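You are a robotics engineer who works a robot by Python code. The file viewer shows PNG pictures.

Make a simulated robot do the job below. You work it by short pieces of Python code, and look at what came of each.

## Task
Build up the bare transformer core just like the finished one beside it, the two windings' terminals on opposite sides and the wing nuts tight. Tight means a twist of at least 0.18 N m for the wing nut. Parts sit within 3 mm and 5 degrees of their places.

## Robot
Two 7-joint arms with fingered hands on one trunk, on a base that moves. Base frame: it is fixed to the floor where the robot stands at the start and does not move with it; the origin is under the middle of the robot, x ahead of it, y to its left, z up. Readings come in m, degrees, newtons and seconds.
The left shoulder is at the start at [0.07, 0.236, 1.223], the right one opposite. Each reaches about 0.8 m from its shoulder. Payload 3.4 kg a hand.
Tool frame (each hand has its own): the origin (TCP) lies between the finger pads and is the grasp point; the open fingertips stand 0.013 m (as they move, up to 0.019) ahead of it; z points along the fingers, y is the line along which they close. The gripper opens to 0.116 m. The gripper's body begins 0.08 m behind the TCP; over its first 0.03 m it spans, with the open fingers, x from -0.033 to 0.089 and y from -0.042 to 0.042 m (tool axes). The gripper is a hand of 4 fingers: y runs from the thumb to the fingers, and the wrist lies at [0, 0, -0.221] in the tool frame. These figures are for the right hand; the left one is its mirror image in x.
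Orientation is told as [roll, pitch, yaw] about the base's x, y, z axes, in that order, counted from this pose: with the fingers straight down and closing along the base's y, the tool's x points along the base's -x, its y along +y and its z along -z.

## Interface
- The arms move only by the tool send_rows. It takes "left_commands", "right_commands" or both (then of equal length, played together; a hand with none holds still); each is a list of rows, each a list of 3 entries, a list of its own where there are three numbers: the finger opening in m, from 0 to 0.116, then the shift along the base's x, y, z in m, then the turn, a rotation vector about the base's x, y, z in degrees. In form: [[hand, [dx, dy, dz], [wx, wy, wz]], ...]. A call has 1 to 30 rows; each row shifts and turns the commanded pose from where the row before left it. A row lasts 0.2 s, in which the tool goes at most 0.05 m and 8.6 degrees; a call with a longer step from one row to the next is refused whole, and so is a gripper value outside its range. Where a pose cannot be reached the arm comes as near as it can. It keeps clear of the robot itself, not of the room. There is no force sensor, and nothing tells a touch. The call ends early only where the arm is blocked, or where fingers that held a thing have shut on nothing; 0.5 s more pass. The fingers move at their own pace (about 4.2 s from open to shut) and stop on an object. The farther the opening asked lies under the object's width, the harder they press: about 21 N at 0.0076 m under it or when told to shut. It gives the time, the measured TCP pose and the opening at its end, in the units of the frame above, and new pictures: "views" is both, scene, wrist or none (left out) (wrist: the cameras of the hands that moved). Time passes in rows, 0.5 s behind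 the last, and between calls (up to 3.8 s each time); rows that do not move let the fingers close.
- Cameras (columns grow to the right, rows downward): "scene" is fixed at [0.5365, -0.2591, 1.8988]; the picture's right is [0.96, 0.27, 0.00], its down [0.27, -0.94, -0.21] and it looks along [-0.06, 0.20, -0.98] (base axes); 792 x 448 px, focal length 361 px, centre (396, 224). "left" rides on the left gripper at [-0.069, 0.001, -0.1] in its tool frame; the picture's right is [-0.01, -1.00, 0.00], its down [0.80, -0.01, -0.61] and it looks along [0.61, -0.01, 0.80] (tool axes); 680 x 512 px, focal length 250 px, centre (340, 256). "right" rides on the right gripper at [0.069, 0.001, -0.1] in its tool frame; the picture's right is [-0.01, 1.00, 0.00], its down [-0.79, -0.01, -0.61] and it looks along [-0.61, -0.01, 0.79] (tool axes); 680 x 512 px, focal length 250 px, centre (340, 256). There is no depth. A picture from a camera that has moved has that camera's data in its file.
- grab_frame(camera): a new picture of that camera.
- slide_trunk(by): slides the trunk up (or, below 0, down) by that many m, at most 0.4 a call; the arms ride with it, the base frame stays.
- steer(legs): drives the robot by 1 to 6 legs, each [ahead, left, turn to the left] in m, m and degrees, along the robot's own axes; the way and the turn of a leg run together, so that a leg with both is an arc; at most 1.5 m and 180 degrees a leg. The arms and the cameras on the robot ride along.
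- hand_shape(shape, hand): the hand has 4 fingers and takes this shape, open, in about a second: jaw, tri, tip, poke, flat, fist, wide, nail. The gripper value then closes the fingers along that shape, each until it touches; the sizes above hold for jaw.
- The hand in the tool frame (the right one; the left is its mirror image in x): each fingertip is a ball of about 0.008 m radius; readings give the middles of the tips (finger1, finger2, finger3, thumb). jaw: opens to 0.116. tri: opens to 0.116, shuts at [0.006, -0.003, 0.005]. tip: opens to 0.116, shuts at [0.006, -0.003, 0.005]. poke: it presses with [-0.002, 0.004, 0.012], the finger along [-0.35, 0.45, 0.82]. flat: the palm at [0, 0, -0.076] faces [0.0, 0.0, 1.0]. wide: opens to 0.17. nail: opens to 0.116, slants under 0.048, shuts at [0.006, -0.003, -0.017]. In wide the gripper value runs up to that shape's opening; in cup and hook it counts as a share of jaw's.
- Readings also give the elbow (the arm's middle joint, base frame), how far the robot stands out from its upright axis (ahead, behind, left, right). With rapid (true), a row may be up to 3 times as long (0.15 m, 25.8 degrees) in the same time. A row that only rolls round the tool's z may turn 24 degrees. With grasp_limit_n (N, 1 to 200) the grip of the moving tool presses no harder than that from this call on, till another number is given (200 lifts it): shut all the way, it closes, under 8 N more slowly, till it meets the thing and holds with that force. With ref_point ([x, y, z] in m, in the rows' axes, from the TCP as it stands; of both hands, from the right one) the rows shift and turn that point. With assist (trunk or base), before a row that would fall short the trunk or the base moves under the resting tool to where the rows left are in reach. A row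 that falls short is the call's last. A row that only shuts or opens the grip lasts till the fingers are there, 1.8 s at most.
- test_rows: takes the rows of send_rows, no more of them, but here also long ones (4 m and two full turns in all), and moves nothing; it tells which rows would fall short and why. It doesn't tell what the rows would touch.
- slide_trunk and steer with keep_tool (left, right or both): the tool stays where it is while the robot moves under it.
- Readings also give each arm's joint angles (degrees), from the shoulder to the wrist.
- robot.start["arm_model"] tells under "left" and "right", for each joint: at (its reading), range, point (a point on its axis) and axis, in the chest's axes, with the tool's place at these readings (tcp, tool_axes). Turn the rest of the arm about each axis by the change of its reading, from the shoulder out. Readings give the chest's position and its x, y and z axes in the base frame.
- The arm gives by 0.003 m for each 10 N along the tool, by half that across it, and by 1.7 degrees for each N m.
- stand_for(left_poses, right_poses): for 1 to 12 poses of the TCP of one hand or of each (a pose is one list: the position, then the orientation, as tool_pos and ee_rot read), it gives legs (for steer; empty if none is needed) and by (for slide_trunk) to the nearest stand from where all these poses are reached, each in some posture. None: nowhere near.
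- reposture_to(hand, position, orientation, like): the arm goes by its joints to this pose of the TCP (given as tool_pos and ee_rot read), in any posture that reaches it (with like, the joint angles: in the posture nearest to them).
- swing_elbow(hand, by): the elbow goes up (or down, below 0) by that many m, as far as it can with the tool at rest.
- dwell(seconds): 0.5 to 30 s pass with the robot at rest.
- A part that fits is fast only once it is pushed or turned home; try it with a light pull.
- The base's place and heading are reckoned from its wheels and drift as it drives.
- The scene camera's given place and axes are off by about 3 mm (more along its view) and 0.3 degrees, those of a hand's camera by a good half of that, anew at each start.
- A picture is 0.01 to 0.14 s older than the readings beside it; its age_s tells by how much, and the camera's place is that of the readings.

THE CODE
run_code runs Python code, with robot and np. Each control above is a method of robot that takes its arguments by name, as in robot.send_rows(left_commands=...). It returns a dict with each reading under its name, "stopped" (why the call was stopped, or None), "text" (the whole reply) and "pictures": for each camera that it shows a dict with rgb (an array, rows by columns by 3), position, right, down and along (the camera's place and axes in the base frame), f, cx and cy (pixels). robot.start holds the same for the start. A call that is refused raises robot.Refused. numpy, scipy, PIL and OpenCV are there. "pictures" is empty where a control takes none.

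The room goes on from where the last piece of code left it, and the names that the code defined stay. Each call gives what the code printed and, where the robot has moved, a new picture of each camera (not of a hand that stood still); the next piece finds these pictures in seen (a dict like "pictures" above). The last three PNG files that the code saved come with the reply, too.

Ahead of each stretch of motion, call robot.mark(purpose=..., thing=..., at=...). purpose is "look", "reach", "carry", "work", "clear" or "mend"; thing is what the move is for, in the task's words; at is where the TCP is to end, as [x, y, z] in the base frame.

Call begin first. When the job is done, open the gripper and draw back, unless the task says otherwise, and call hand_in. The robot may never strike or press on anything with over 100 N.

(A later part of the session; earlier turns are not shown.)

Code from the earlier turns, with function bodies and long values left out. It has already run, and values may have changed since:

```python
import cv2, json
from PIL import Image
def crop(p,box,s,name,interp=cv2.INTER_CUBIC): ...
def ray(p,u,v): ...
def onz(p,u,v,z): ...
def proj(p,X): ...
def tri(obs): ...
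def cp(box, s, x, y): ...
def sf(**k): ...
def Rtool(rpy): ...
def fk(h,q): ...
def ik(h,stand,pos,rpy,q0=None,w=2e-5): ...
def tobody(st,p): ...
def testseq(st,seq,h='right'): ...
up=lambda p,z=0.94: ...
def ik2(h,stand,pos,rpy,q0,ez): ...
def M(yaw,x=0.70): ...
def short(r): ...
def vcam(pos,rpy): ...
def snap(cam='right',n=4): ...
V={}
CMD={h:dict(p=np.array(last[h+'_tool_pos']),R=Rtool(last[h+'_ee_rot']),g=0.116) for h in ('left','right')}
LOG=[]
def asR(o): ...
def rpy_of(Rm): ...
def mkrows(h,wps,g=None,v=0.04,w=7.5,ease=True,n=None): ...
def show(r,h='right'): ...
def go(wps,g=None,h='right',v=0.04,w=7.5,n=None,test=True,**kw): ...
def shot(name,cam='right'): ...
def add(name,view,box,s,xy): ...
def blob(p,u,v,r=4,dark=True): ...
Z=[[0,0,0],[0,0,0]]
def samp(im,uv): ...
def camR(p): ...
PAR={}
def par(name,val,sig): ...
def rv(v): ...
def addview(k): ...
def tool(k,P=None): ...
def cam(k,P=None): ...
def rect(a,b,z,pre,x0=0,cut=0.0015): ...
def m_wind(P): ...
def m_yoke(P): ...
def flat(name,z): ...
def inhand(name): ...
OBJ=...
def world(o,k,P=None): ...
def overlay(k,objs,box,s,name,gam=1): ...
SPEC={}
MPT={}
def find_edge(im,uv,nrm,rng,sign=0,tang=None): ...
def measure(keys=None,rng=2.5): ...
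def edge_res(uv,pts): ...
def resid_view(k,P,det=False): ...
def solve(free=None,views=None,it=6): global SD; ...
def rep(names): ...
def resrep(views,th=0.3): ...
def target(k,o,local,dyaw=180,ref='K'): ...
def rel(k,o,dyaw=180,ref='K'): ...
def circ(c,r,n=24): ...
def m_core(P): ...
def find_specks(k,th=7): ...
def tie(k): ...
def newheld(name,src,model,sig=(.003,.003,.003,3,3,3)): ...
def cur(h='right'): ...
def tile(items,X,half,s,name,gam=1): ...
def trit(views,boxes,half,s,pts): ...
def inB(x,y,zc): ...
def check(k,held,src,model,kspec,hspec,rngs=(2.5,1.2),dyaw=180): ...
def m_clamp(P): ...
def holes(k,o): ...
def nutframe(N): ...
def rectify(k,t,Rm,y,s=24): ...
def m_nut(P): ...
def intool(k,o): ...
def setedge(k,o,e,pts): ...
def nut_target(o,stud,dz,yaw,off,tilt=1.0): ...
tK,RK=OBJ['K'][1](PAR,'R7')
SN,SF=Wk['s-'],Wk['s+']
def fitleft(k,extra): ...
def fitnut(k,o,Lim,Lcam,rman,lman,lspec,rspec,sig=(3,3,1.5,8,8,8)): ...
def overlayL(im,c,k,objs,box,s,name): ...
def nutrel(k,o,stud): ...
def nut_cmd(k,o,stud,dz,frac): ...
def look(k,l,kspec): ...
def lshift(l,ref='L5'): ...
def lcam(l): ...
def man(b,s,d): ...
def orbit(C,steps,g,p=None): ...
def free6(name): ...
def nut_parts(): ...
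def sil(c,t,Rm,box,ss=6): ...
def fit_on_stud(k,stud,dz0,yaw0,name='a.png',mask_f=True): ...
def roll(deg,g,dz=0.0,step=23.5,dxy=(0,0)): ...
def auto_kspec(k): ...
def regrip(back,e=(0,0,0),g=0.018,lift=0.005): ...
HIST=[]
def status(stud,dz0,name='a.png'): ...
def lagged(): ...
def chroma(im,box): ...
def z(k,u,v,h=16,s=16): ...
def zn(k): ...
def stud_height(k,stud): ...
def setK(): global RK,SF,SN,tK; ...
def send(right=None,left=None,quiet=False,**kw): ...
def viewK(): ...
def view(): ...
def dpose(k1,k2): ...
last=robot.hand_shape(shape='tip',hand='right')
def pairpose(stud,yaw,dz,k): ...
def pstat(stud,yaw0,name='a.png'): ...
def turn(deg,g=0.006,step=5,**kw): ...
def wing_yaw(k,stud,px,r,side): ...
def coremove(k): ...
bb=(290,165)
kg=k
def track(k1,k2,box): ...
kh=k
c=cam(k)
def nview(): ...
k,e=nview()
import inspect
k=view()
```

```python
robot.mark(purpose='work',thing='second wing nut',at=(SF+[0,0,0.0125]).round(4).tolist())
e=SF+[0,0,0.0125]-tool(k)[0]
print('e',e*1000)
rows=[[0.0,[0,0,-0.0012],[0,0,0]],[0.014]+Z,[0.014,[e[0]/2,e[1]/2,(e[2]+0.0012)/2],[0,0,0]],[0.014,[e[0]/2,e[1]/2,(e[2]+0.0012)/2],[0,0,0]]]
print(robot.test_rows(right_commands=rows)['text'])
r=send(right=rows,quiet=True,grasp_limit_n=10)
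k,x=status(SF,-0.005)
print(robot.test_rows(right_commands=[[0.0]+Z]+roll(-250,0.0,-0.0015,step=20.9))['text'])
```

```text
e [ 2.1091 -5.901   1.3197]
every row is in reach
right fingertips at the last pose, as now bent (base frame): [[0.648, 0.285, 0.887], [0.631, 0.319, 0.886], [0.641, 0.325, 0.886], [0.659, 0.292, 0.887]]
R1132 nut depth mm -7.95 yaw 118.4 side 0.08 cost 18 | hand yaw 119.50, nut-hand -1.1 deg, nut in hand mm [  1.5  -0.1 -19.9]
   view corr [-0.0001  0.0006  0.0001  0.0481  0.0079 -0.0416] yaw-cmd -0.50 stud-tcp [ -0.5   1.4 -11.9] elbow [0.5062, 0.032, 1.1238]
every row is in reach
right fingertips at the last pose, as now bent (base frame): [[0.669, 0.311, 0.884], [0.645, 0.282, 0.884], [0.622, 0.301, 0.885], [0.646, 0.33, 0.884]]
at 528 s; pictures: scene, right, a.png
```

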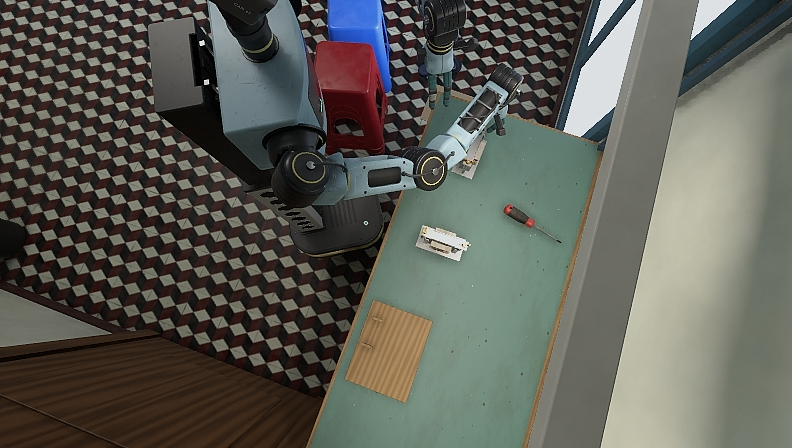

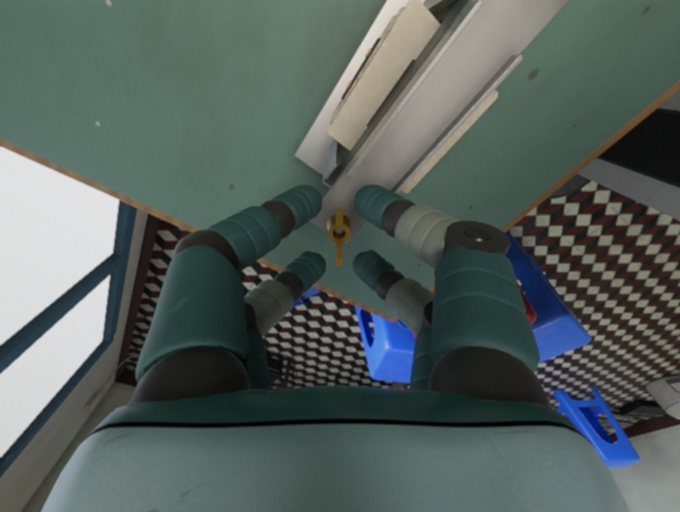

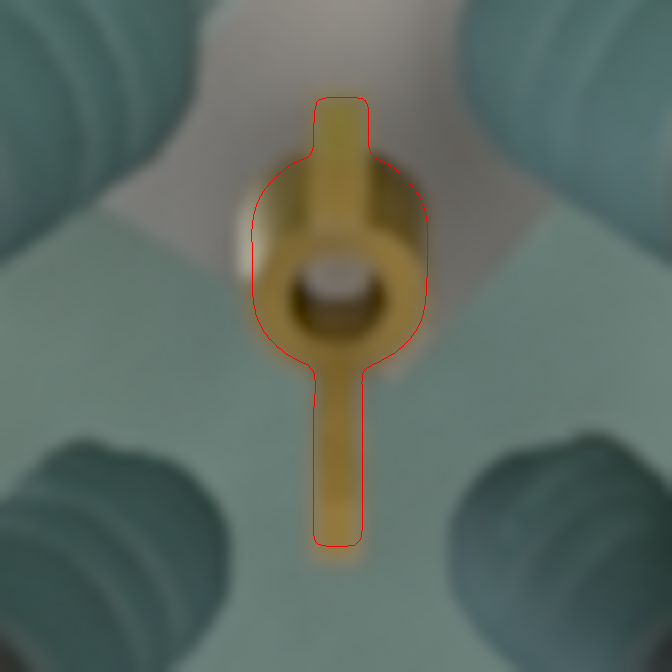

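```python
print(last['right_tool_pos'],last['right_ee_rot'],CMD['right']['p'])
print('stud height',stud_height(k,SF), 'before', stud_height('R1131',SF))
for kk in ['R39','R40','R41','R42','R43','R44','R46']:
    try: print(kk,stud_height(kk,SN),((SN-tool(kk)[0])*1000).round(1),rpy_of(tool(kk)[1]).round(1))
    except Exception as ex: print(kk,ex)
SPEC[(k,'K')]=SPEC[(kh,'K')]
for r_ in (2.5,1.2):
    measure([k],rng=r_);solve(['v'+k],[k])
rep(['v'+k]);resrep([k],0.3)
x=fit_on_stud(k,SF,-0.005,119,None)
print(((SF-tool(k)[0])*1000).round(1))
```

```text
[0.6466, 0.3042, 0.8886] [-0.2, 0.1, 119.5] [0.645  0.3065 0.8907]
stud height (np.float64(-3.3750864650290375), np.float64(0.10252689096444453), array([-0.1407,  0.4016])) before (np.float64(-4.720724533268301), np.float64(0.15987383846290906), array([-0.0201,  2.3921]))
R39 (np.float64(-3.096207418100562), np.float64(0.0933613633484568), array([-3.9613,  0.5463])) [  0.3  -0.2 -16. ] [ 0.4 -7.2 51.2]
R40 (np.float64(-2.656239550501464), np.float64(0.09595953525441354), array([-3.0321,  0.4882])) [  0.    1.5 -13.9] [-0.1 -0.  43.7]
R41 (np.float64(3.347916935118581), np.float64(0.180597694273605), array([ 2.568 , -1.1005])) [  0.7   2.3 -12.4] [  -0.2    0.3 -138.4]
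R42 (np.float64(3.72361201112039), np.float64(0.18575665541185837), array([ 2.601, -0.979])) [  0.7   2.3 -12.4] [  -0.2    0.3 -138.4]
R43 (np.float64(6.188613444851689), np.float64(0.1532681912669927), array([-0.9781, -5.7521])) [  1.2   2.6 -11.2] [  -0.1    0.  -138.1]
R44 (np.float64(-1.4139689681919547), np.float64(0.1265689287487116), array([2.7257, 5.2495])) [  0.9   2.8 -10.1] [   0.1   -0.3 -138.1]
R46 (np.float64(-1.306232737530328), np.float64(0.09245733115633943), array([2.389, 4.784])) [  0.7   3.  -10.5] [  -0.1   -0.1 -138. ]
vR1132 [-0.0003  0.001   0.0003  0.0795  0.0142  0.0073] +- [0.0002 0.0002 0.0002 0.0545 0.0536 0.049 ]
R1132 [('K:p-y', 1.04), ('K:p+x', [-0.6, -0.5]), ('sp2:', [-0.7, 1.4]), ('sp12:', [-0.8, 2.4]), ('sp51:', [-0.1, 0.9])]
R1132 nut depth mm -6.92 yaw 118.8 side 0.08 cost 19 | hand yaw 119.55, nut-hand -0.7 deg, nut in hand mm [  1.1  -0.1 -19.1]
[ -0.3   1.1 -12.2]
at 528 s; pictures: none, as the robot has not moved
```

```python
robot.mark(purpose='work',thing='second wing nut',at=(SF+[0,0,0.009]).round(4).tolist())
rows=[[0.0,[0,0.0004,0],[0,0,0]],[0.0]+Z,[0.0,[0,0,-0.0008],[0,0,-6]]]+roll(-226,0.0,-0.0007,step=20.6)
t=robot.test_rows(right_commands=rows)['text'];assert t.startswith('every'),t
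r=send(right=rows,quiet=True,grasp_limit_n=10)
TOT=232
k,x=status(SF,-0.0055)
print(stud_height(k,SF),last['right_joint angles'],last['right_tool_pos'],last['right_fingertips'],cur())
```

```text
R1133 nut depth mm -3.57 yaw -112.4 side 0.16 cost 33 | hand yaw -112.45, nut-hand 0.1 deg, nut in hand mm [ -1.1  -0.2 -14.4]
   view corr [ 0.0004 -0.0002 -0.0004  0.0251 -0.0196  0.0652] yaw-cmd -0.45 stud-tcp [  0.1   1.2 -10.9] elbow [0.4561, 0.0619, 1.0911]
(np.float64(3.6252120414490108), np.float64(0.1475897654739693), array([ 0.2376, -2.7453])) [48.3, -11.8, -22.5, 50.5, 9.5, -98.7, 75.7] [0.646, 0.3063, 0.8883] [[0.0196, 0.006, 0.0051], [-0.0188, 0.0056, 0.0046], [-0.02, -0.0064, 0.0041], [0.0192, -0.0062, 0.0041]] [   0.645     0.3069    0.8892    0.        0.     -112.    ]
at 532 s; pictures: scene, right, a.png
```

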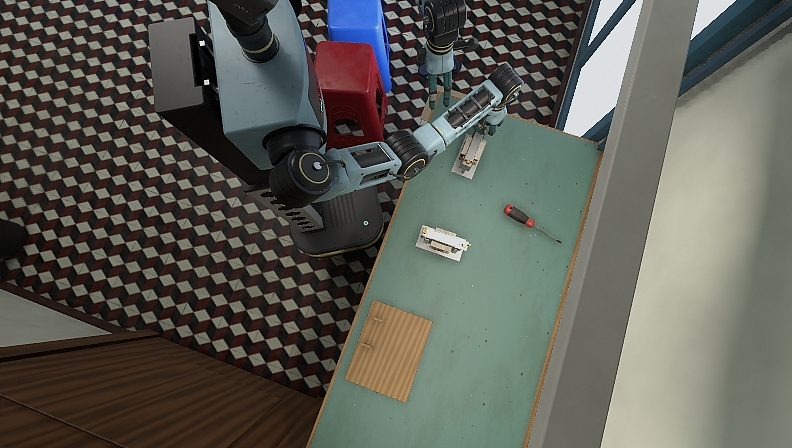

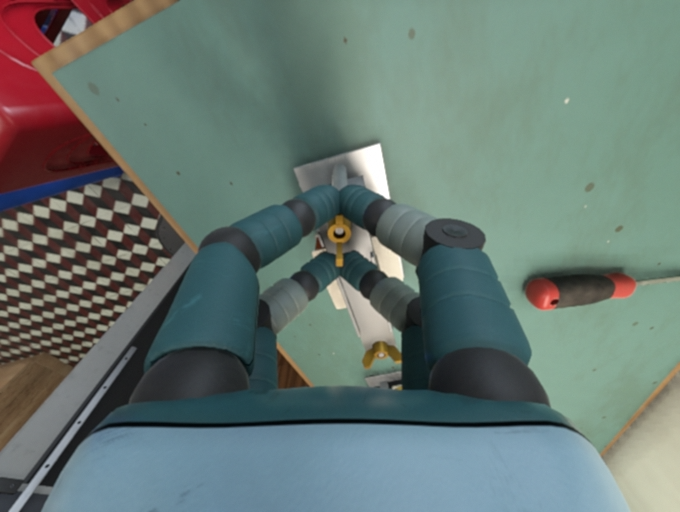

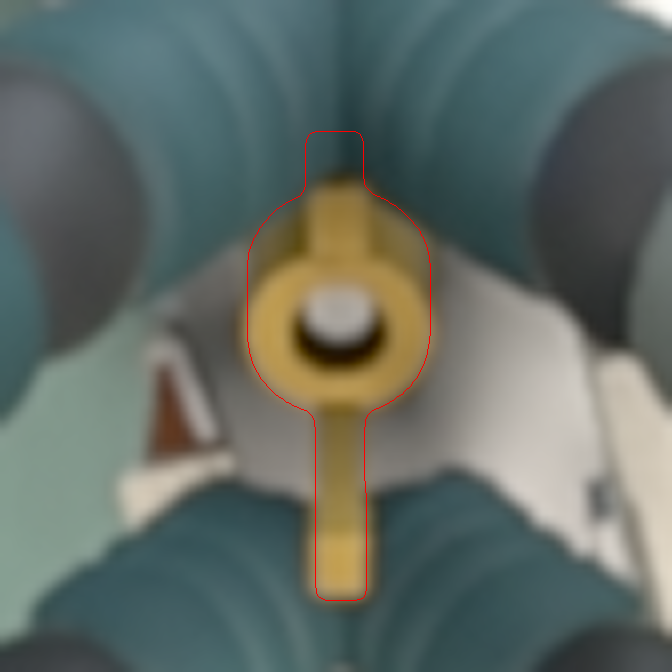

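```python
src=inspect.getsource(stud_height).replace('def stud_height','def stud_h').replace('x=np.array([u-x0+dx,v-y0,-0.5])','x=np.array([u-x0+dx,v-y0+dy,-1.5])').replace('for dx in (-3,0,2):','for dx,dy in ((0,0),(0,-3),(0,3),(-2,0),(2,0)):').replace('(f(x,w)**2).mean(),x,method','(f(x,w)**2).mean()+max(0,x[2]-0.8)**2,x,method')
exec(src)
print(stud_h('R1132',SF),stud_h(k,SF))
def stroke(e=(0,0,0),back=180,fw=180):
    global TOT,k,x
    rows=regrip(back,e)+roll(-fw,0.0,-0.0005,step=20.5)
    t=robot.test_rows(right_commands=rows)['text'];assert t.startswith('every'),t
    send(right=rows,quiet=True);TOT+=fw
    k,x=status(SF,-0.0065)
    print('   TOT',TOT,'stud',np.round(stud_h(k,SF)[:2],2),last['right_joint angles'],last['right_tool_pos'],last['right_fingertips'])
for i in range(2):
    stroke()
    if lagged(): break
```

```text
(np.float64(-3.357231213924785), np.float64(0.10106453636683652), array([-0.0377,  1.2215])) (np.float64(-2.5131554061373205), np.float64(0.06973302921089299), array([0.3926, 3.4382]))
R1134 nut depth mm -2.89 yaw -112.1 side 0.39 cost 32 | hand yaw -112.40, nut-hand 0.3 deg, nut in hand mm [ -1.1   0.4 -11.9]
   view corr [ 0.0005  0.0004 -0.0008  0.0448  0.018   0.003 ] yaw-cmd -0.40 stud-tcp [ 0.4  1.1 -9. ] elbow [0.4596, 0.0617, 1.0935]
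   TOT 412 stud [-2.16  0.06] [48.9, -11.2, -24.3, 49.6, 11.5, -98.2, 76.5] [0.6452, 0.3048, 0.8868] [[0.0185, 0.0078, 0.0047], [-0.0188, 0.0063, 0.0033], [-0.02, -0.0064, 0.0041], [0.0197, -0.0058, 0.0037]]
R1135 nut depth mm -3.00 yaw -109.2 side 0.19 cost 33 | hand yaw -112.47, nut-hand 3.2 deg, nut in hand mm [ -1.1   0.3 -10.8]
   view corr [ 0.0006 -0.0002 -0.0006 -0.0118 -0.0341 -0.0265] yaw-cmd -0.47 stud-tcp [ 0.5  1.  -7.8] elbow [0.4588, 0.0615, 1.092]
   TOT 592 stud [-1.8   0.06] [48.7, -11.4, -23.6, 49.7, 10.9, -98.3, 76.2] [0.645, 0.3061, 0.8851] [[0.0188, 0.0052, 0.0041], [-0.0188, 0.0063, 0.0033], [-0.0187, -0.0046, 0.0045], [0.0197, -0.0058, 0.0037]]
at 545 s; pictures: scene, right, a.png
```

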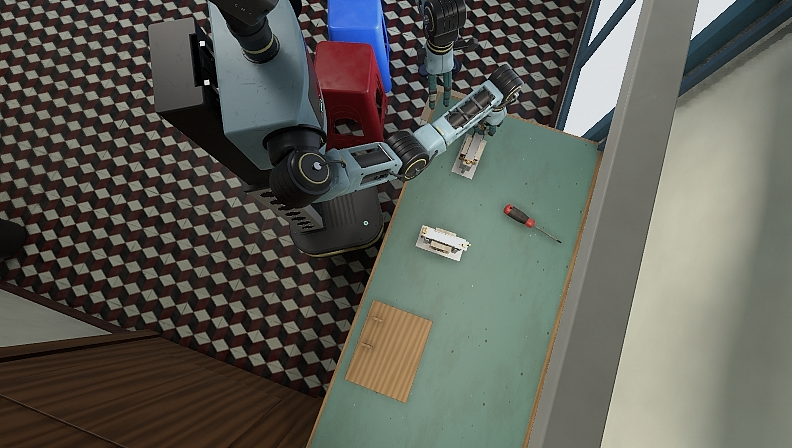

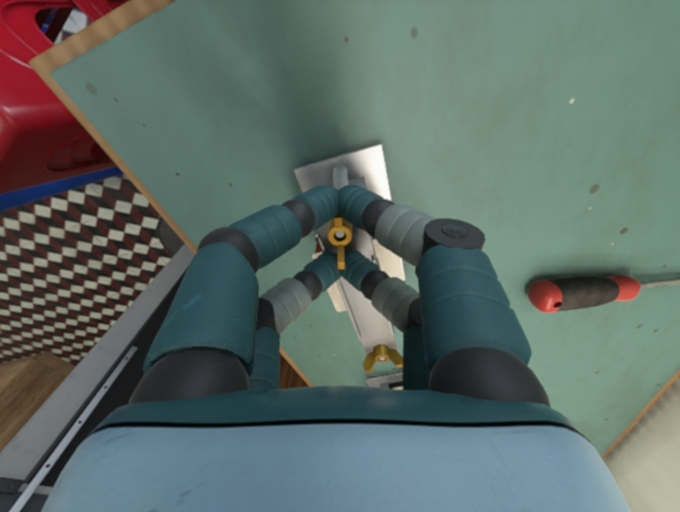

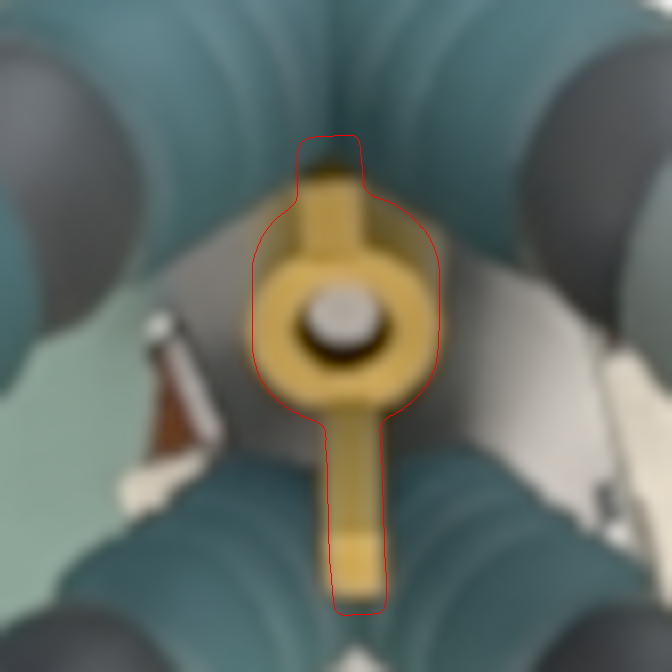

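```python
def corr(k,zt=0.0103):
    e=SF+[0,0,zt]-tool(k)[0];e[:2]*=0.5;return np.clip(e,-0.0025,0.0025)
print(CMD['right']['p'],last['chest position'] if 'chest position' in last else '')
for i in range(3):
    e=corr(k);print('e',(e*1000).round(1))
    stroke(e)
    if lagged(): break
print(CMD['right']['p']);coremove(k)
```

```text
[0.645  0.3069 0.8882] [0.1297, 0.0789, 1.2465]
e [0.2 0.5 2.5]
R1136 nut depth mm -4.80 yaw -110.4 side 0.13 cost 34 | hand yaw -112.35, nut-hand 1.9 deg, nut in hand mm [ -2.1  -0.8 -15.4]
   view corr [ 0.0004 -0.0005 -0.0007  0.0114 -0.0016  0.0236] yaw-cmd -0.35 stud-tcp [ -0.    2.3 -10.6] elbow [0.4596, 0.0607, 1.0955]
   TOT 772 stud [-1.46  0.06] [49.3, -10.7, -25.2, 49.6, 12.4, -98.3, 76.8] [0.647, 0.3053, 0.8882] [[0.0188, 0.0049, 0.0043], [-0.019, 0.0053, 0.0039], [-0.0189, -0.0053, 0.0033], [0.0187, -0.0077, 0.0038]]
e [-0.   1.1 -0.3]
R1137 nut depth mm -5.01 yaw -109.4 side 0.32 cost 31 | hand yaw -112.12, nut-hand 2.7 deg, nut in hand mm [ -3.1   0.1 -14.4]
   view corr [ 0.0002 -0.0004  0.0005 -0.0472 -0.046   0.0578] yaw-cmd -0.12 stud-tcp [ 0.8  2.9 -9.4] elbow [0.4614, 0.0631, 1.0939]
   TOT 952 stud [-0.99  0.07] [49.6, -11.0, -25.0, 48.7, 12.3, -98.3, 76.4] [0.6456, 0.3046, 0.8863] [[0.0188, 0.0049, 0.0043], [-0.019, 0.0053, 0.0039], [-0.0188, -0.0034, 0.0026], [0.0199, -0.0069, 0.0041]]
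e [0.4 1.4 0.9]
R1138 nut depth mm -5.85 yaw -109.3 side 0.32 cost 28 | hand yaw -112.69, nut-hand 3.4 deg, nut in hand mm [ -2.7  -0.5 -14.8]
   view corr [ 0.0001 -0.      0.0003 -0.023   0.0048  0.0646] yaw-cmd -0.69 stud-tcp [ 0.2  2.8 -8.9] elbow [0.4659, 0.0616, 1.0963]
   TOT 1132 stud [-0.75  0.06] [50.0, -10.4, -26.5, 48.3, 14.0, -97.6, 77.5] [0.6461, 0.3046, 0.8858] [[0.0181, 0.0058, 0.0026], [-0.0186, 0.0041, 0.003], [-0.0186, -0.0049, 0.0024], [0.0177, -0.0084, 0.0036]]
[0.6456 0.3099 0.8898]
   core moved mm,deg [-0.63  0.25 -0.86] 2
at 565 s; pictures: scene, a.png
```

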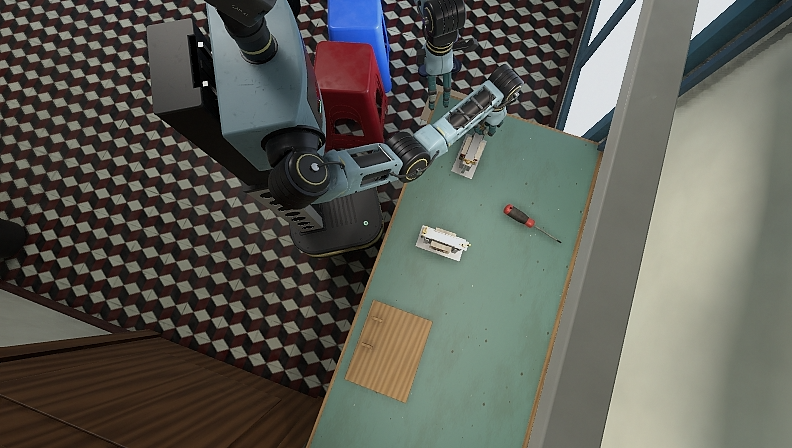

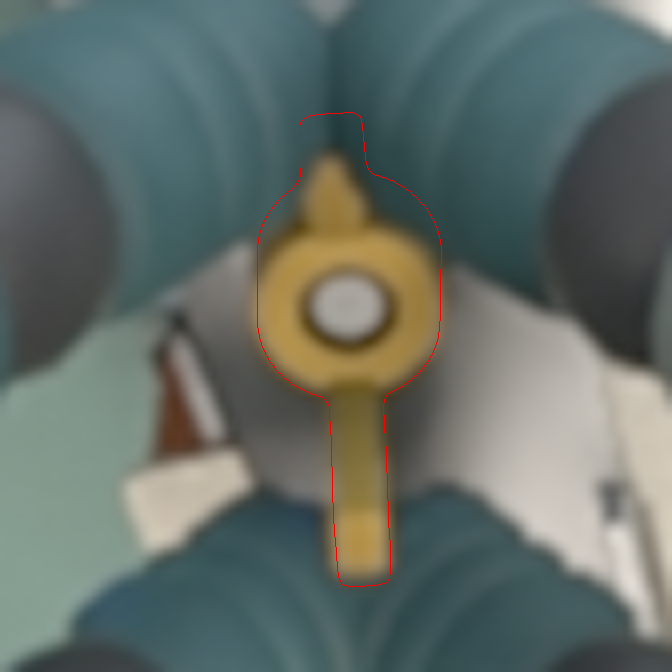

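```python
print(last['text'][500:])
for kk in ['R1109','R1110','R1111','R1112','R1113','R1114','R1120']:
    try: print(kk,np.round(stud_h(kk,SN)[:2],2),((SN-tool(kk)[0])*1000).round(1),rpy_of(tool(kk)[1]).round(1))
    except Exception as ex: print(kk,ex)
for kk in ['R1131','R1132','R1133','R1134','R1135','R1136','R1137','R1138']:
    print(kk,((tool(kk)[0]-V[kk]['cmd']['p'])*1000).round(1),((V[kk]['T'][0]-V[kk]['cmd']['p'])*1000).round(1),rpy_of(tool(kk)[1]).round(2))
Image.fromarray(V[k]['rgb'].clip(0,255).astype(np.uint8)).resize((1360,1024),Image.BICUBIC).save('a.png')
```

```text
0026], [-0.0186, 0.0041, 0.003], [-0.0186, -0.0049, 0.0024], [0.0177, -0.0084, 0.0036]]
right_joint angles: [50.0, -10.4, -26.5, 48.3, 14.0, -97.6, 77.5]
right_elbow: [0.4659, 0.0616, 1.0963]
right joints allow a turn about the tool's z of: [100.0, -260.0]
trunk travel left (down, up): [-0.755, 0.185]
robot x, y, heading: [0.1259, 0.0777, 28.1]
stands out: [0.648, 0.263, 0.374, 0.299]
chest position: [0.1276, 0.0763, 1.2485]
chest axes: [[0.8826, 0.4701, -0.0012], [-0.4701, 0.8826, 0.0017], [0.0018, -0.001, 1.0]]
R1109 [-0.56  0.12] [  0.6   0.6 -10. ] [  -0.     0.2 -173.7]
R1110 [-0.53  0.14] [  0.6  -0.2 -10.7] [  0.1   0.2 178.5]
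R1111 [0.03 0.06] [ 0.4  0.1 -9.3] [  0.2   0.1 178.3]
R1112 [-0.78  0.07] [ -0.2   0.4 -27. ] [-0.4  0.3 -0.4]
R1113 [-0.94  0.08] [ -0.4   0.5 -27.2] [-0.4  0.3 -0.4]
R1114 [-0.08  0.08] [-19.    3.3  -5.7] [ -0.3   0.3 -10.2]
R1120 [0.1  0.06] [-7.5 18.  -5.3] [ -0.1   0.1 -64.3]
R1131 [ 1.2  0.2 -1.2] [ 1.2 -0.1 -1.2] [ -0.15   0.22 119.6 ]
R1132 [ 1.4 -0.9 -1.5] [ 1.7 -1.8 -1.8] [ -0.28   0.06 119.55]
R1133 [ 1.1 -1.4 -1.3] [ 0.7 -1.2 -0.9] [  -0.16    0.27 -112.45]
R1134 [ 0.7 -1.3 -2.7] [ 0.2 -1.6 -1.9] [  -0.22    0.08 -112.4 ]
R1135 [ 0.7 -1.2 -3.4] [ 0.1 -1.  -2.8] [  -0.38    0.16 -112.47]
R1136 [ 1.  -3.  -2.6] [ 0.6 -2.4 -1.9] [  -0.01   -0.01 -112.35]
R1137 [ 0.2 -4.7 -3. ] [-0.1 -4.4 -3.5] [  -0.3    -0.35 -112.12]
R1138 [ 0.3 -6.1 -3.9] [ 0.2 -6.1 -4.1] [  -0.21   -0.1  -112.69]
at 565 s; pictures: a.png
```

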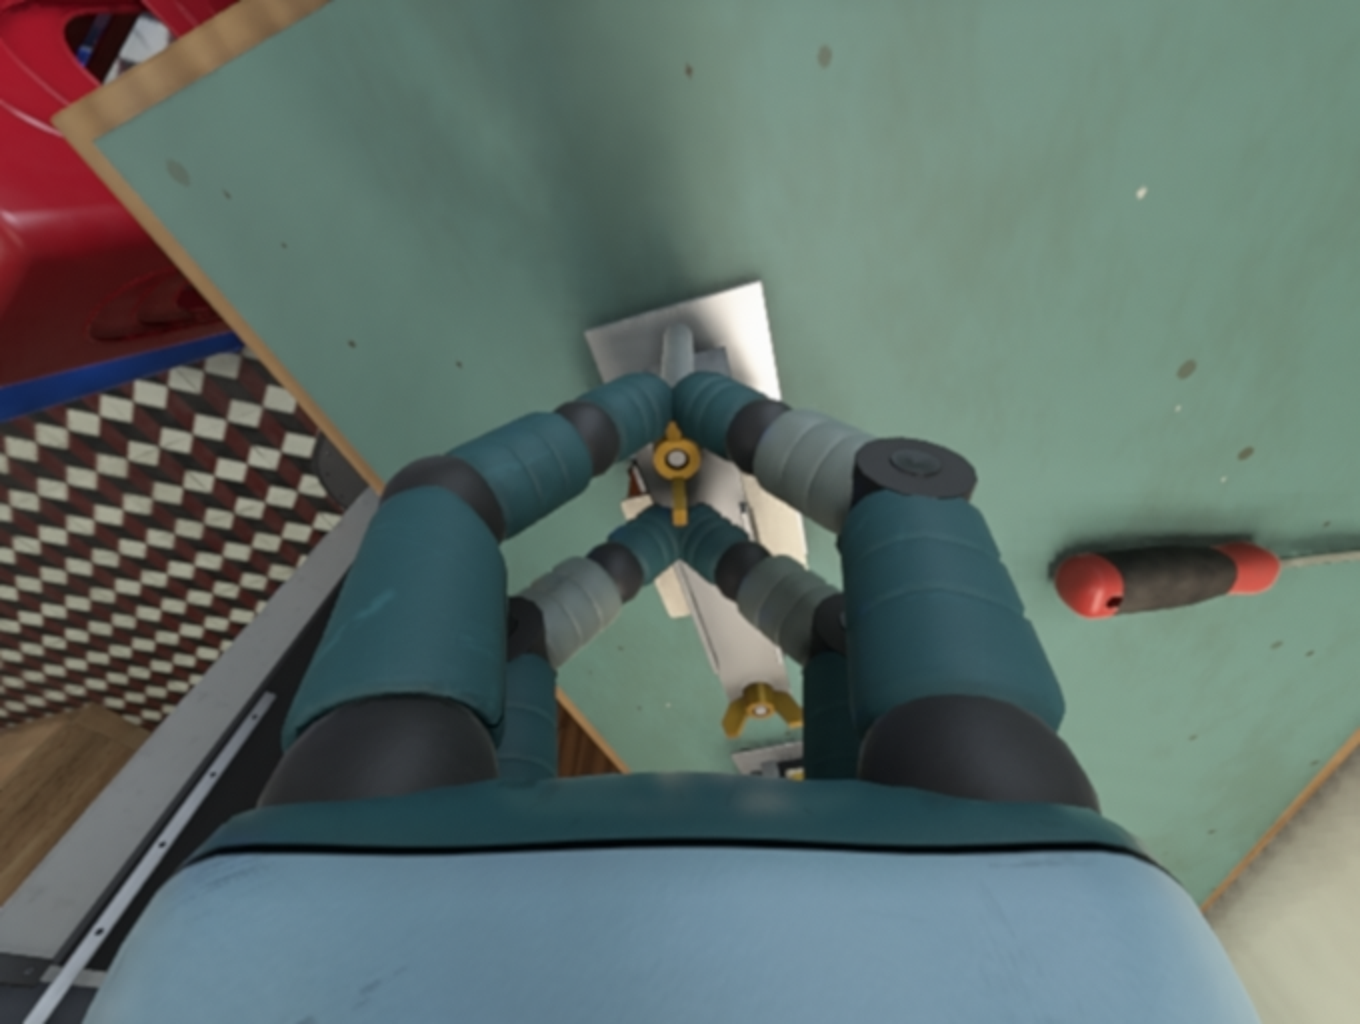

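```python
e=SF+[0,0,0.0100]-tool(k)[0]+[0,0.0005,0.0003];print((e*1000).round(1))
stroke(e,back=182,fw=182)
```

```text
[0.2 3.3 1.4]
R1139 nut depth mm -8.52 yaw -111.9 side 0.08 cost 449 | hand yaw -112.26, nut-hand 0.4 deg, nut in hand mm [  5.3   2.6 -18.9]
   view corr [ 0.0002 -0.0005 -0.0006 -0.0279  0.0268  0.0547] yaw-cmd -0.26 stud-tcp [  0.4  -5.8 -10.4] elbow [0.4636, 0.0635, 1.0977]
   TOT 1314 stud [-0.68  0.09] [50.9, -11.3, -26.3, 47.1, 13.6, -97.0, 77.5] [0.6454, 0.3126, 0.8894] [[0.0192, 0.0077, 0.0044], [-0.0192, 0.0073, 0.0043], [-0.0186, -0.0049, 0.0024], [0.0189, -0.0062, 0.0042]]
at 572 s; pictures: scene, right, a.png
```

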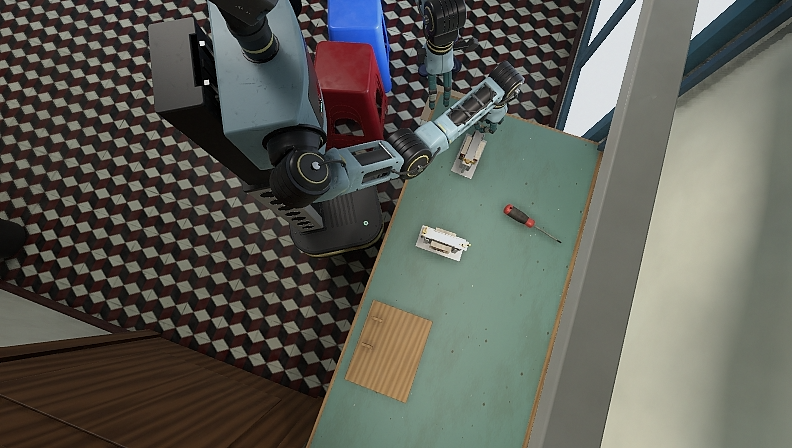

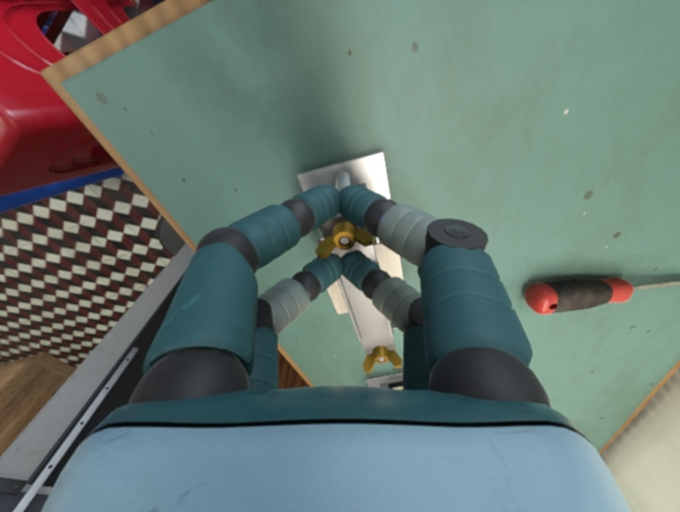

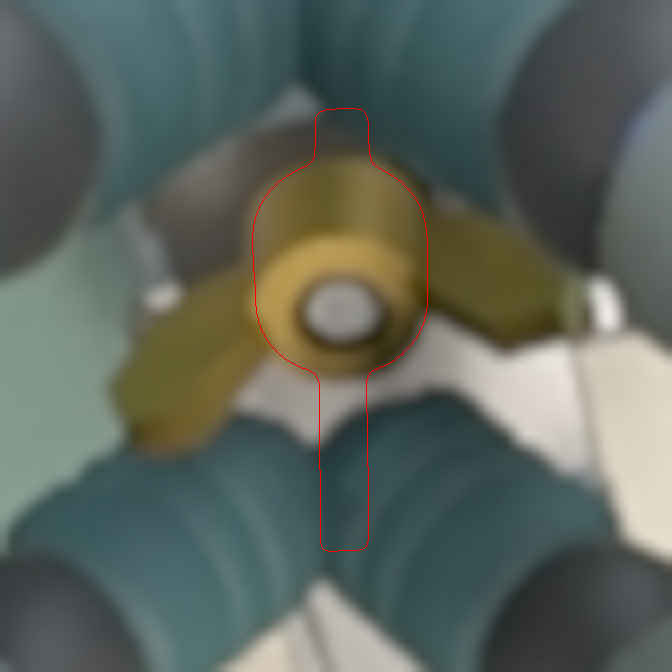

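```python
print(last['text'][380:])
k=view()
coremove(k)
x1=fit_on_stud(k,SF,-0.008,-185,'a.png')
x2=fit_on_stud(k,SF,-0.008,-40,None)
print(stud_h(k,SF))
x3=fit_on_stud(k,SN,-0.008,-4,'b.png')
overlay(k,['K'],(240,120,440,400),4,'c.png')
for l,c in LOG[-9:]: print(l['clock'],l['chest position'],l['robot x, y, heading'],l['right_tool_pos'],c['right']['p'].round(4))
```

```text
8894]
right_ee_rot: [-0.1, 0.1, -112.3]
right_opening: 0.0004
right_shape: tip
right_fingertips: [[0.0192, 0.0077, 0.0044], [-0.0192, 0.0073, 0.0043], [-0.0186, -0.0049, 0.0024], [0.0189, -0.0062, 0.0042]]
right_joint angles: [50.9, -11.3, -26.3, 47.1, 13.6, -97.0, 77.5]
right_elbow: [0.4636, 0.0635, 1.0977]
right joints allow a turn about the tool's z of: [100.0, -260.0]
trunk travel left (down, up): [-0.755, 0.185]
robot x, y, heading: [0.126, 0.0778, 28.1]
stands out: [0.651, 0.263, 0.377, 0.298]
chest position: [0.1286, 0.0786, 1.2475]
chest axes: [[0.8826, 0.4702, -0.0033], [-0.4702, 0.8826, 0.0], [0.0029, 0.0015, 1.0]]
   core moved mm,deg [-1.12  0.52 -1.2 ] 2
R1140 nut depth mm -8.38 yaw -179.9 side -0.25 cost 58 | hand yaw -112.26, nut-hand -67.6 deg, nut in hand mm [  5.3   2.3 -18.7]
R1140 nut depth mm -8.32 yaw 0.3 side -0.33 cost 57 | hand yaw -112.26, nut-hand -67.5 deg, nut in hand mm [  5.3   2.2 -18.7]
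(np.float64(-0.6746081486181639), np.float64(0.09600511225380001), array([-0.0758,  0.5538]))
R1140 nut depth mm -7.78 yaw -3.8 side -1.29 cost 60 | hand yaw -112.26, nut-hand -71.5 deg, nut in hand mm [121.   32.9 -17.8]
525.9 [0.1298, 0.0799, 1.2484] [0.126, 0.0778, 28.1] [0.6443, 0.3124, 0.8885] [0.6429 0.3124 0.8894]
527.6 [0.1299, 0.0796, 1.2484] [0.126, 0.0778, 28.1] [0.6466, 0.3042, 0.8886] [0.645  0.3065 0.8907]
531.6 [0.1302, 0.0795, 1.2484] [0.126, 0.0778, 28.1] [0.646, 0.3063, 0.8883] [0.645  0.3069 0.8892]
538.6 [0.1299, 0.0795, 1.2482] [0.126, 0.0778, 28.1] [0.6452, 0.3048, 0.8868] [0.645  0.3069 0.8887]
545.5 [0.1297, 0.0789, 1.2465] [0.126, 0.0778, 28.1] [0.645, 0.3061, 0.8851] [0.645  0.3069 0.8882]
552.1 [0.1291, 0.0783, 1.2489] [0.1259, 0.0778, 28.1] [0.647, 0.3053, 0.8882] [0.6452 0.3074 0.8902]
558.6 [0.1284, 0.0775, 1.2485] [0.1259, 0.0778, 28.1] [0.6456, 0.3046, 0.8863] [0.6452 0.3085 0.8894]
565.0 [0.1276, 0.0763, 1.2485] [0.1259, 0.0777, 28.1] [0.6461, 0.3046, 0.8858] [0.6456 0.3099 0.8898]
571.7 [0.1286, 0.0786, 1.2475] [0.126, 0.0778, 28.1] [0.6454, 0.3126, 0.8894] [0.6459 0.3133 0.8907]
at 572 s; pictures: a.png, b.png, c.png
```

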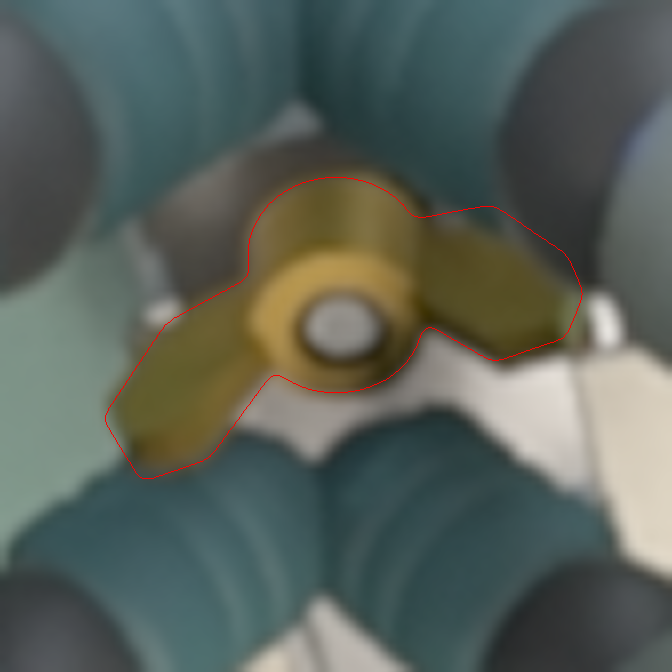

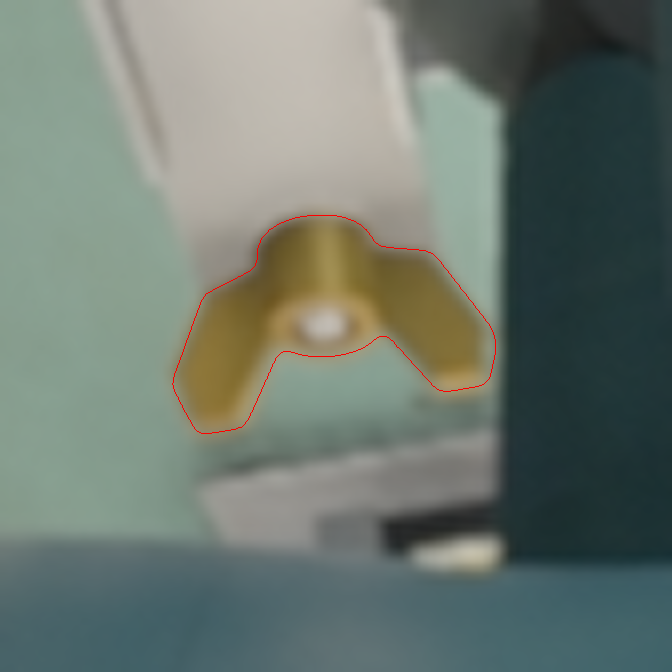

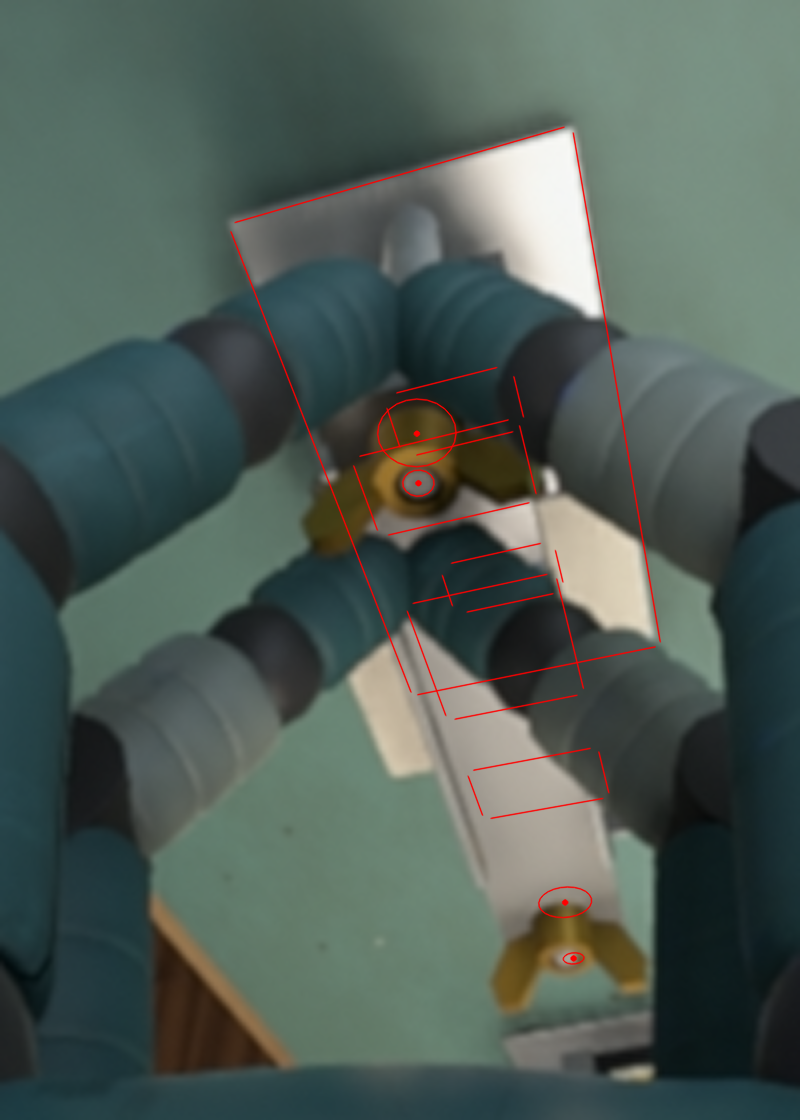

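```python
ims=[]
for kk,s in [('R1109',SN),('R1111',SN),('R1114',SN),('R1120',SN),('R1136',SF),('R1137',SF),('R1138',SF),('R1140',SF)]:
    u,v=proj(cam(kk),s);h=stud_h(kk,s);u+=h[2][0];v+=h[2][1]
    M=np.array([[12,0,168-12*(u-.5)],[0,12,168-12*(v-.5)]])
    ims.append(cv2.warpAffine(V[kk]['rgb'].astype(np.float32),M,(336,336),flags=cv2.INTER_LANCZOS4));print(kk,np.round(h[:2],2))
Image.fromarray(np.vstack([np.hstack(ims[:4]),np.hstack(ims[4:])]).clip(0,255).astype(np.uint8)).save('a.png')
```

```text
R1109 [-0.56  0.12]
R1111 [0.03 0.06]
R1114 [-0.08  0.08]
R1120 [0.1  0.06]
R1136 [-1.46  0.06]
R1137 [-0.99  0.07]
R1138 [-0.75  0.06]
R1140 [-0.67  0.1 ]
at 572 s; pictures: a.png
```

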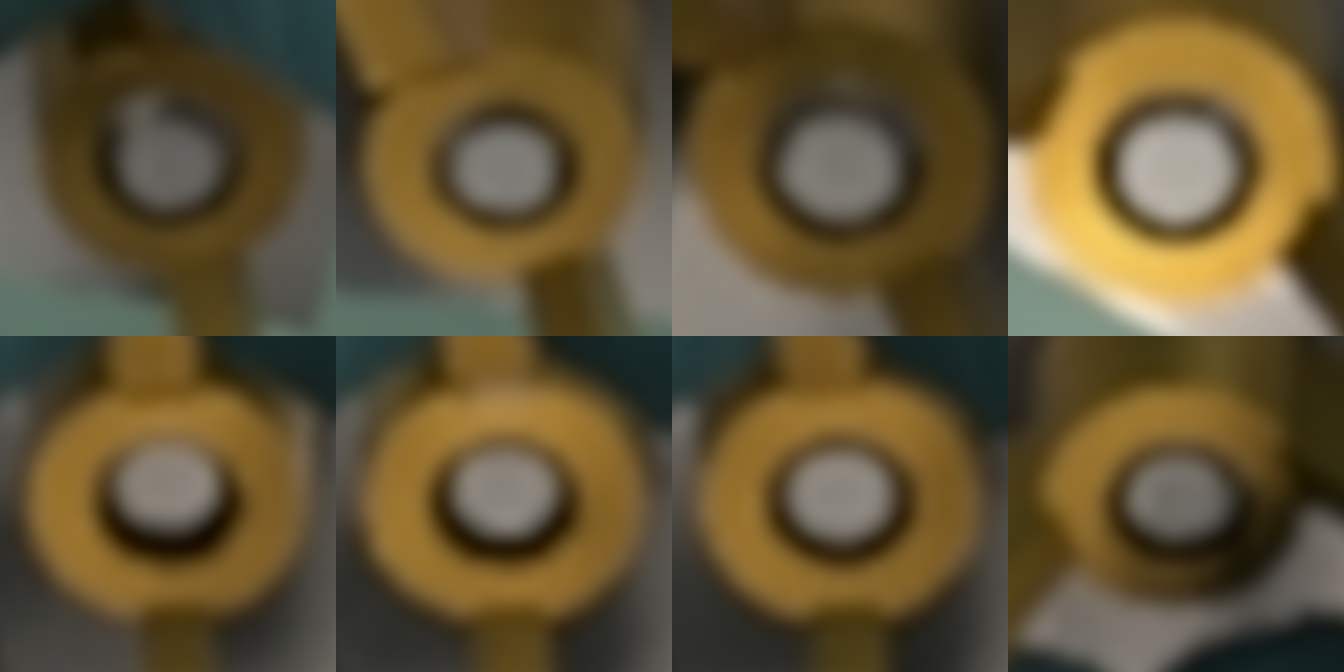

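```python
robot.mark(purpose='work',thing='second wing nut',at=(SF+[0,0,0.010]).round(4).tolist())
C0=np.array([0.6453,0.3073,0.8890]);e=C0-CMD['right']['p'];print(e*1000)
rows=[[0.0,[e[0],e[1],e[2]+0.006],[0,0,0]],[0.018,[0,0,0],[0,0,8]]]+roll(105,0.018,step=18)+[[0.008,[0,0,-0.006],[0,0,0]],[0.0]+Z]+roll(-113,0.0,-0.0003,step=20)
t=robot.test_rows(right_commands=rows)['text'];assert t.startswith('every'),t
send(right=rows,quiet=True);TOT=1311
k,x=status(SF,-0.0075)
print('   TOT',TOT,'stud',np.round(stud_h(k,SF)[:2],2),last['right_joint angles'],last['right_tool_pos'],last['right_fingertips'],last['chest position'])
```

```text
[-0.5821 -5.9891 -1.6842]
R1141 nut depth mm -5.58 yaw -111.8 side 0.23 cost 41 | hand yaw -112.11, nut-hand 0.3 deg, nut in hand mm [ -0.5   0.1 -13. ]
   view corr [ 0.0005 -0.0002 -0.0009 -0.0202 -0.0128  0.0341] yaw-cmd -0.11 stud-tcp [ 0.1  0.5 -7.4] elbow [0.4608, 0.0608, 1.0971]
   TOT 1311 stud [-0.38  0.06] [49.5, -10.3, -26.2, 49.1, 13.7, -97.7, 76.9] [0.6458, 0.3057, 0.8857] [[0.0192, 0.0077, 0.0044], [-0.0187, 0.0059, 0.0044], [-0.0193, -0.0064, 0.0039], [0.0189, -0.0062, 0.0042]] [0.1294, 0.0793, 1.2486]
at 577 s; pictures: scene, right, a.png
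```

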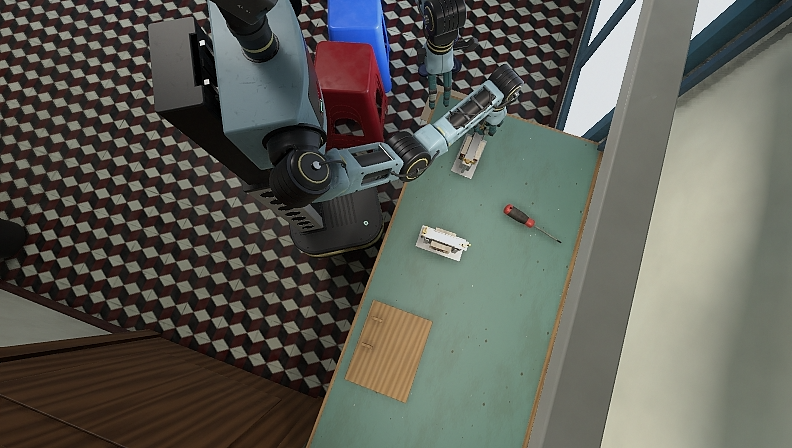

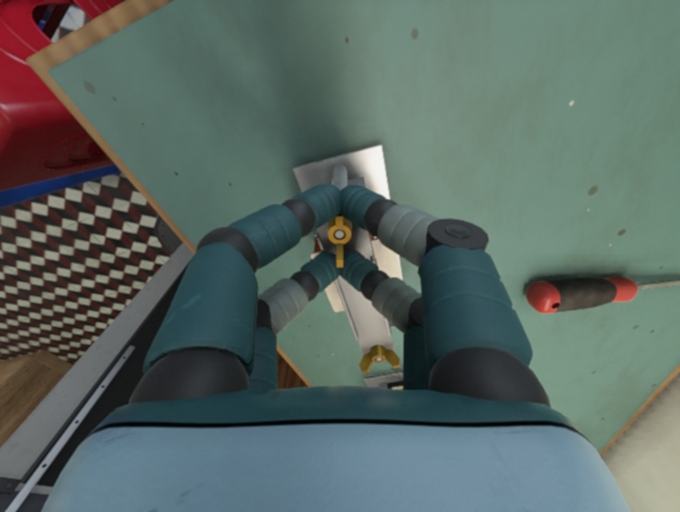

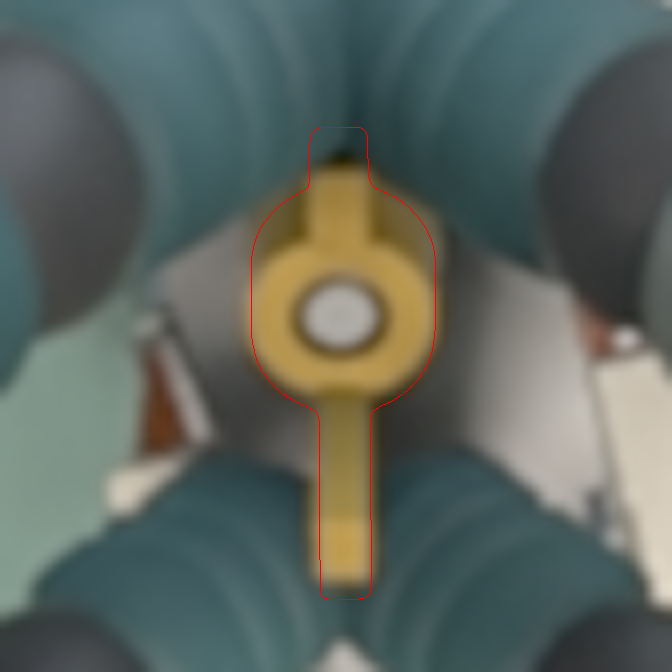

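```python
stroke((0,0,0.0015),back=180,fw=140)
print(cur())
```

```text
R1142 nut depth mm -6.30 yaw -71.6 side 0.04 cost 39 | hand yaw -72.23, nut-hand 0.6 deg, nut in hand mm [ -0.8  -0.2 -17.3]
   view corr [ 0.0005 -0.0002 -0.0003 -0.0253 -0.0194  0.0404] yaw-cmd -0.23 stud-tcp [ -0.6   0.6 -11. ] elbow [0.4729, 0.0506, 1.0995]
   TOT 1451 stud [0.08 0.04] [51.8, -6.8, -34.5, 49.4, 22.8, -97.0, 40.8] [0.6466, 0.3064, 0.8885] [[0.0193, 0.0064, 0.0042], [-0.0187, 0.0059, 0.0044], [-0.0178, -0.0049, 0.0031], [0.0189, -0.0062, 0.0042]]
[  0.6453   0.3073   0.8897   0.       0.     -72.    ]
at 583 s; pictures: scene, right, a.png
```

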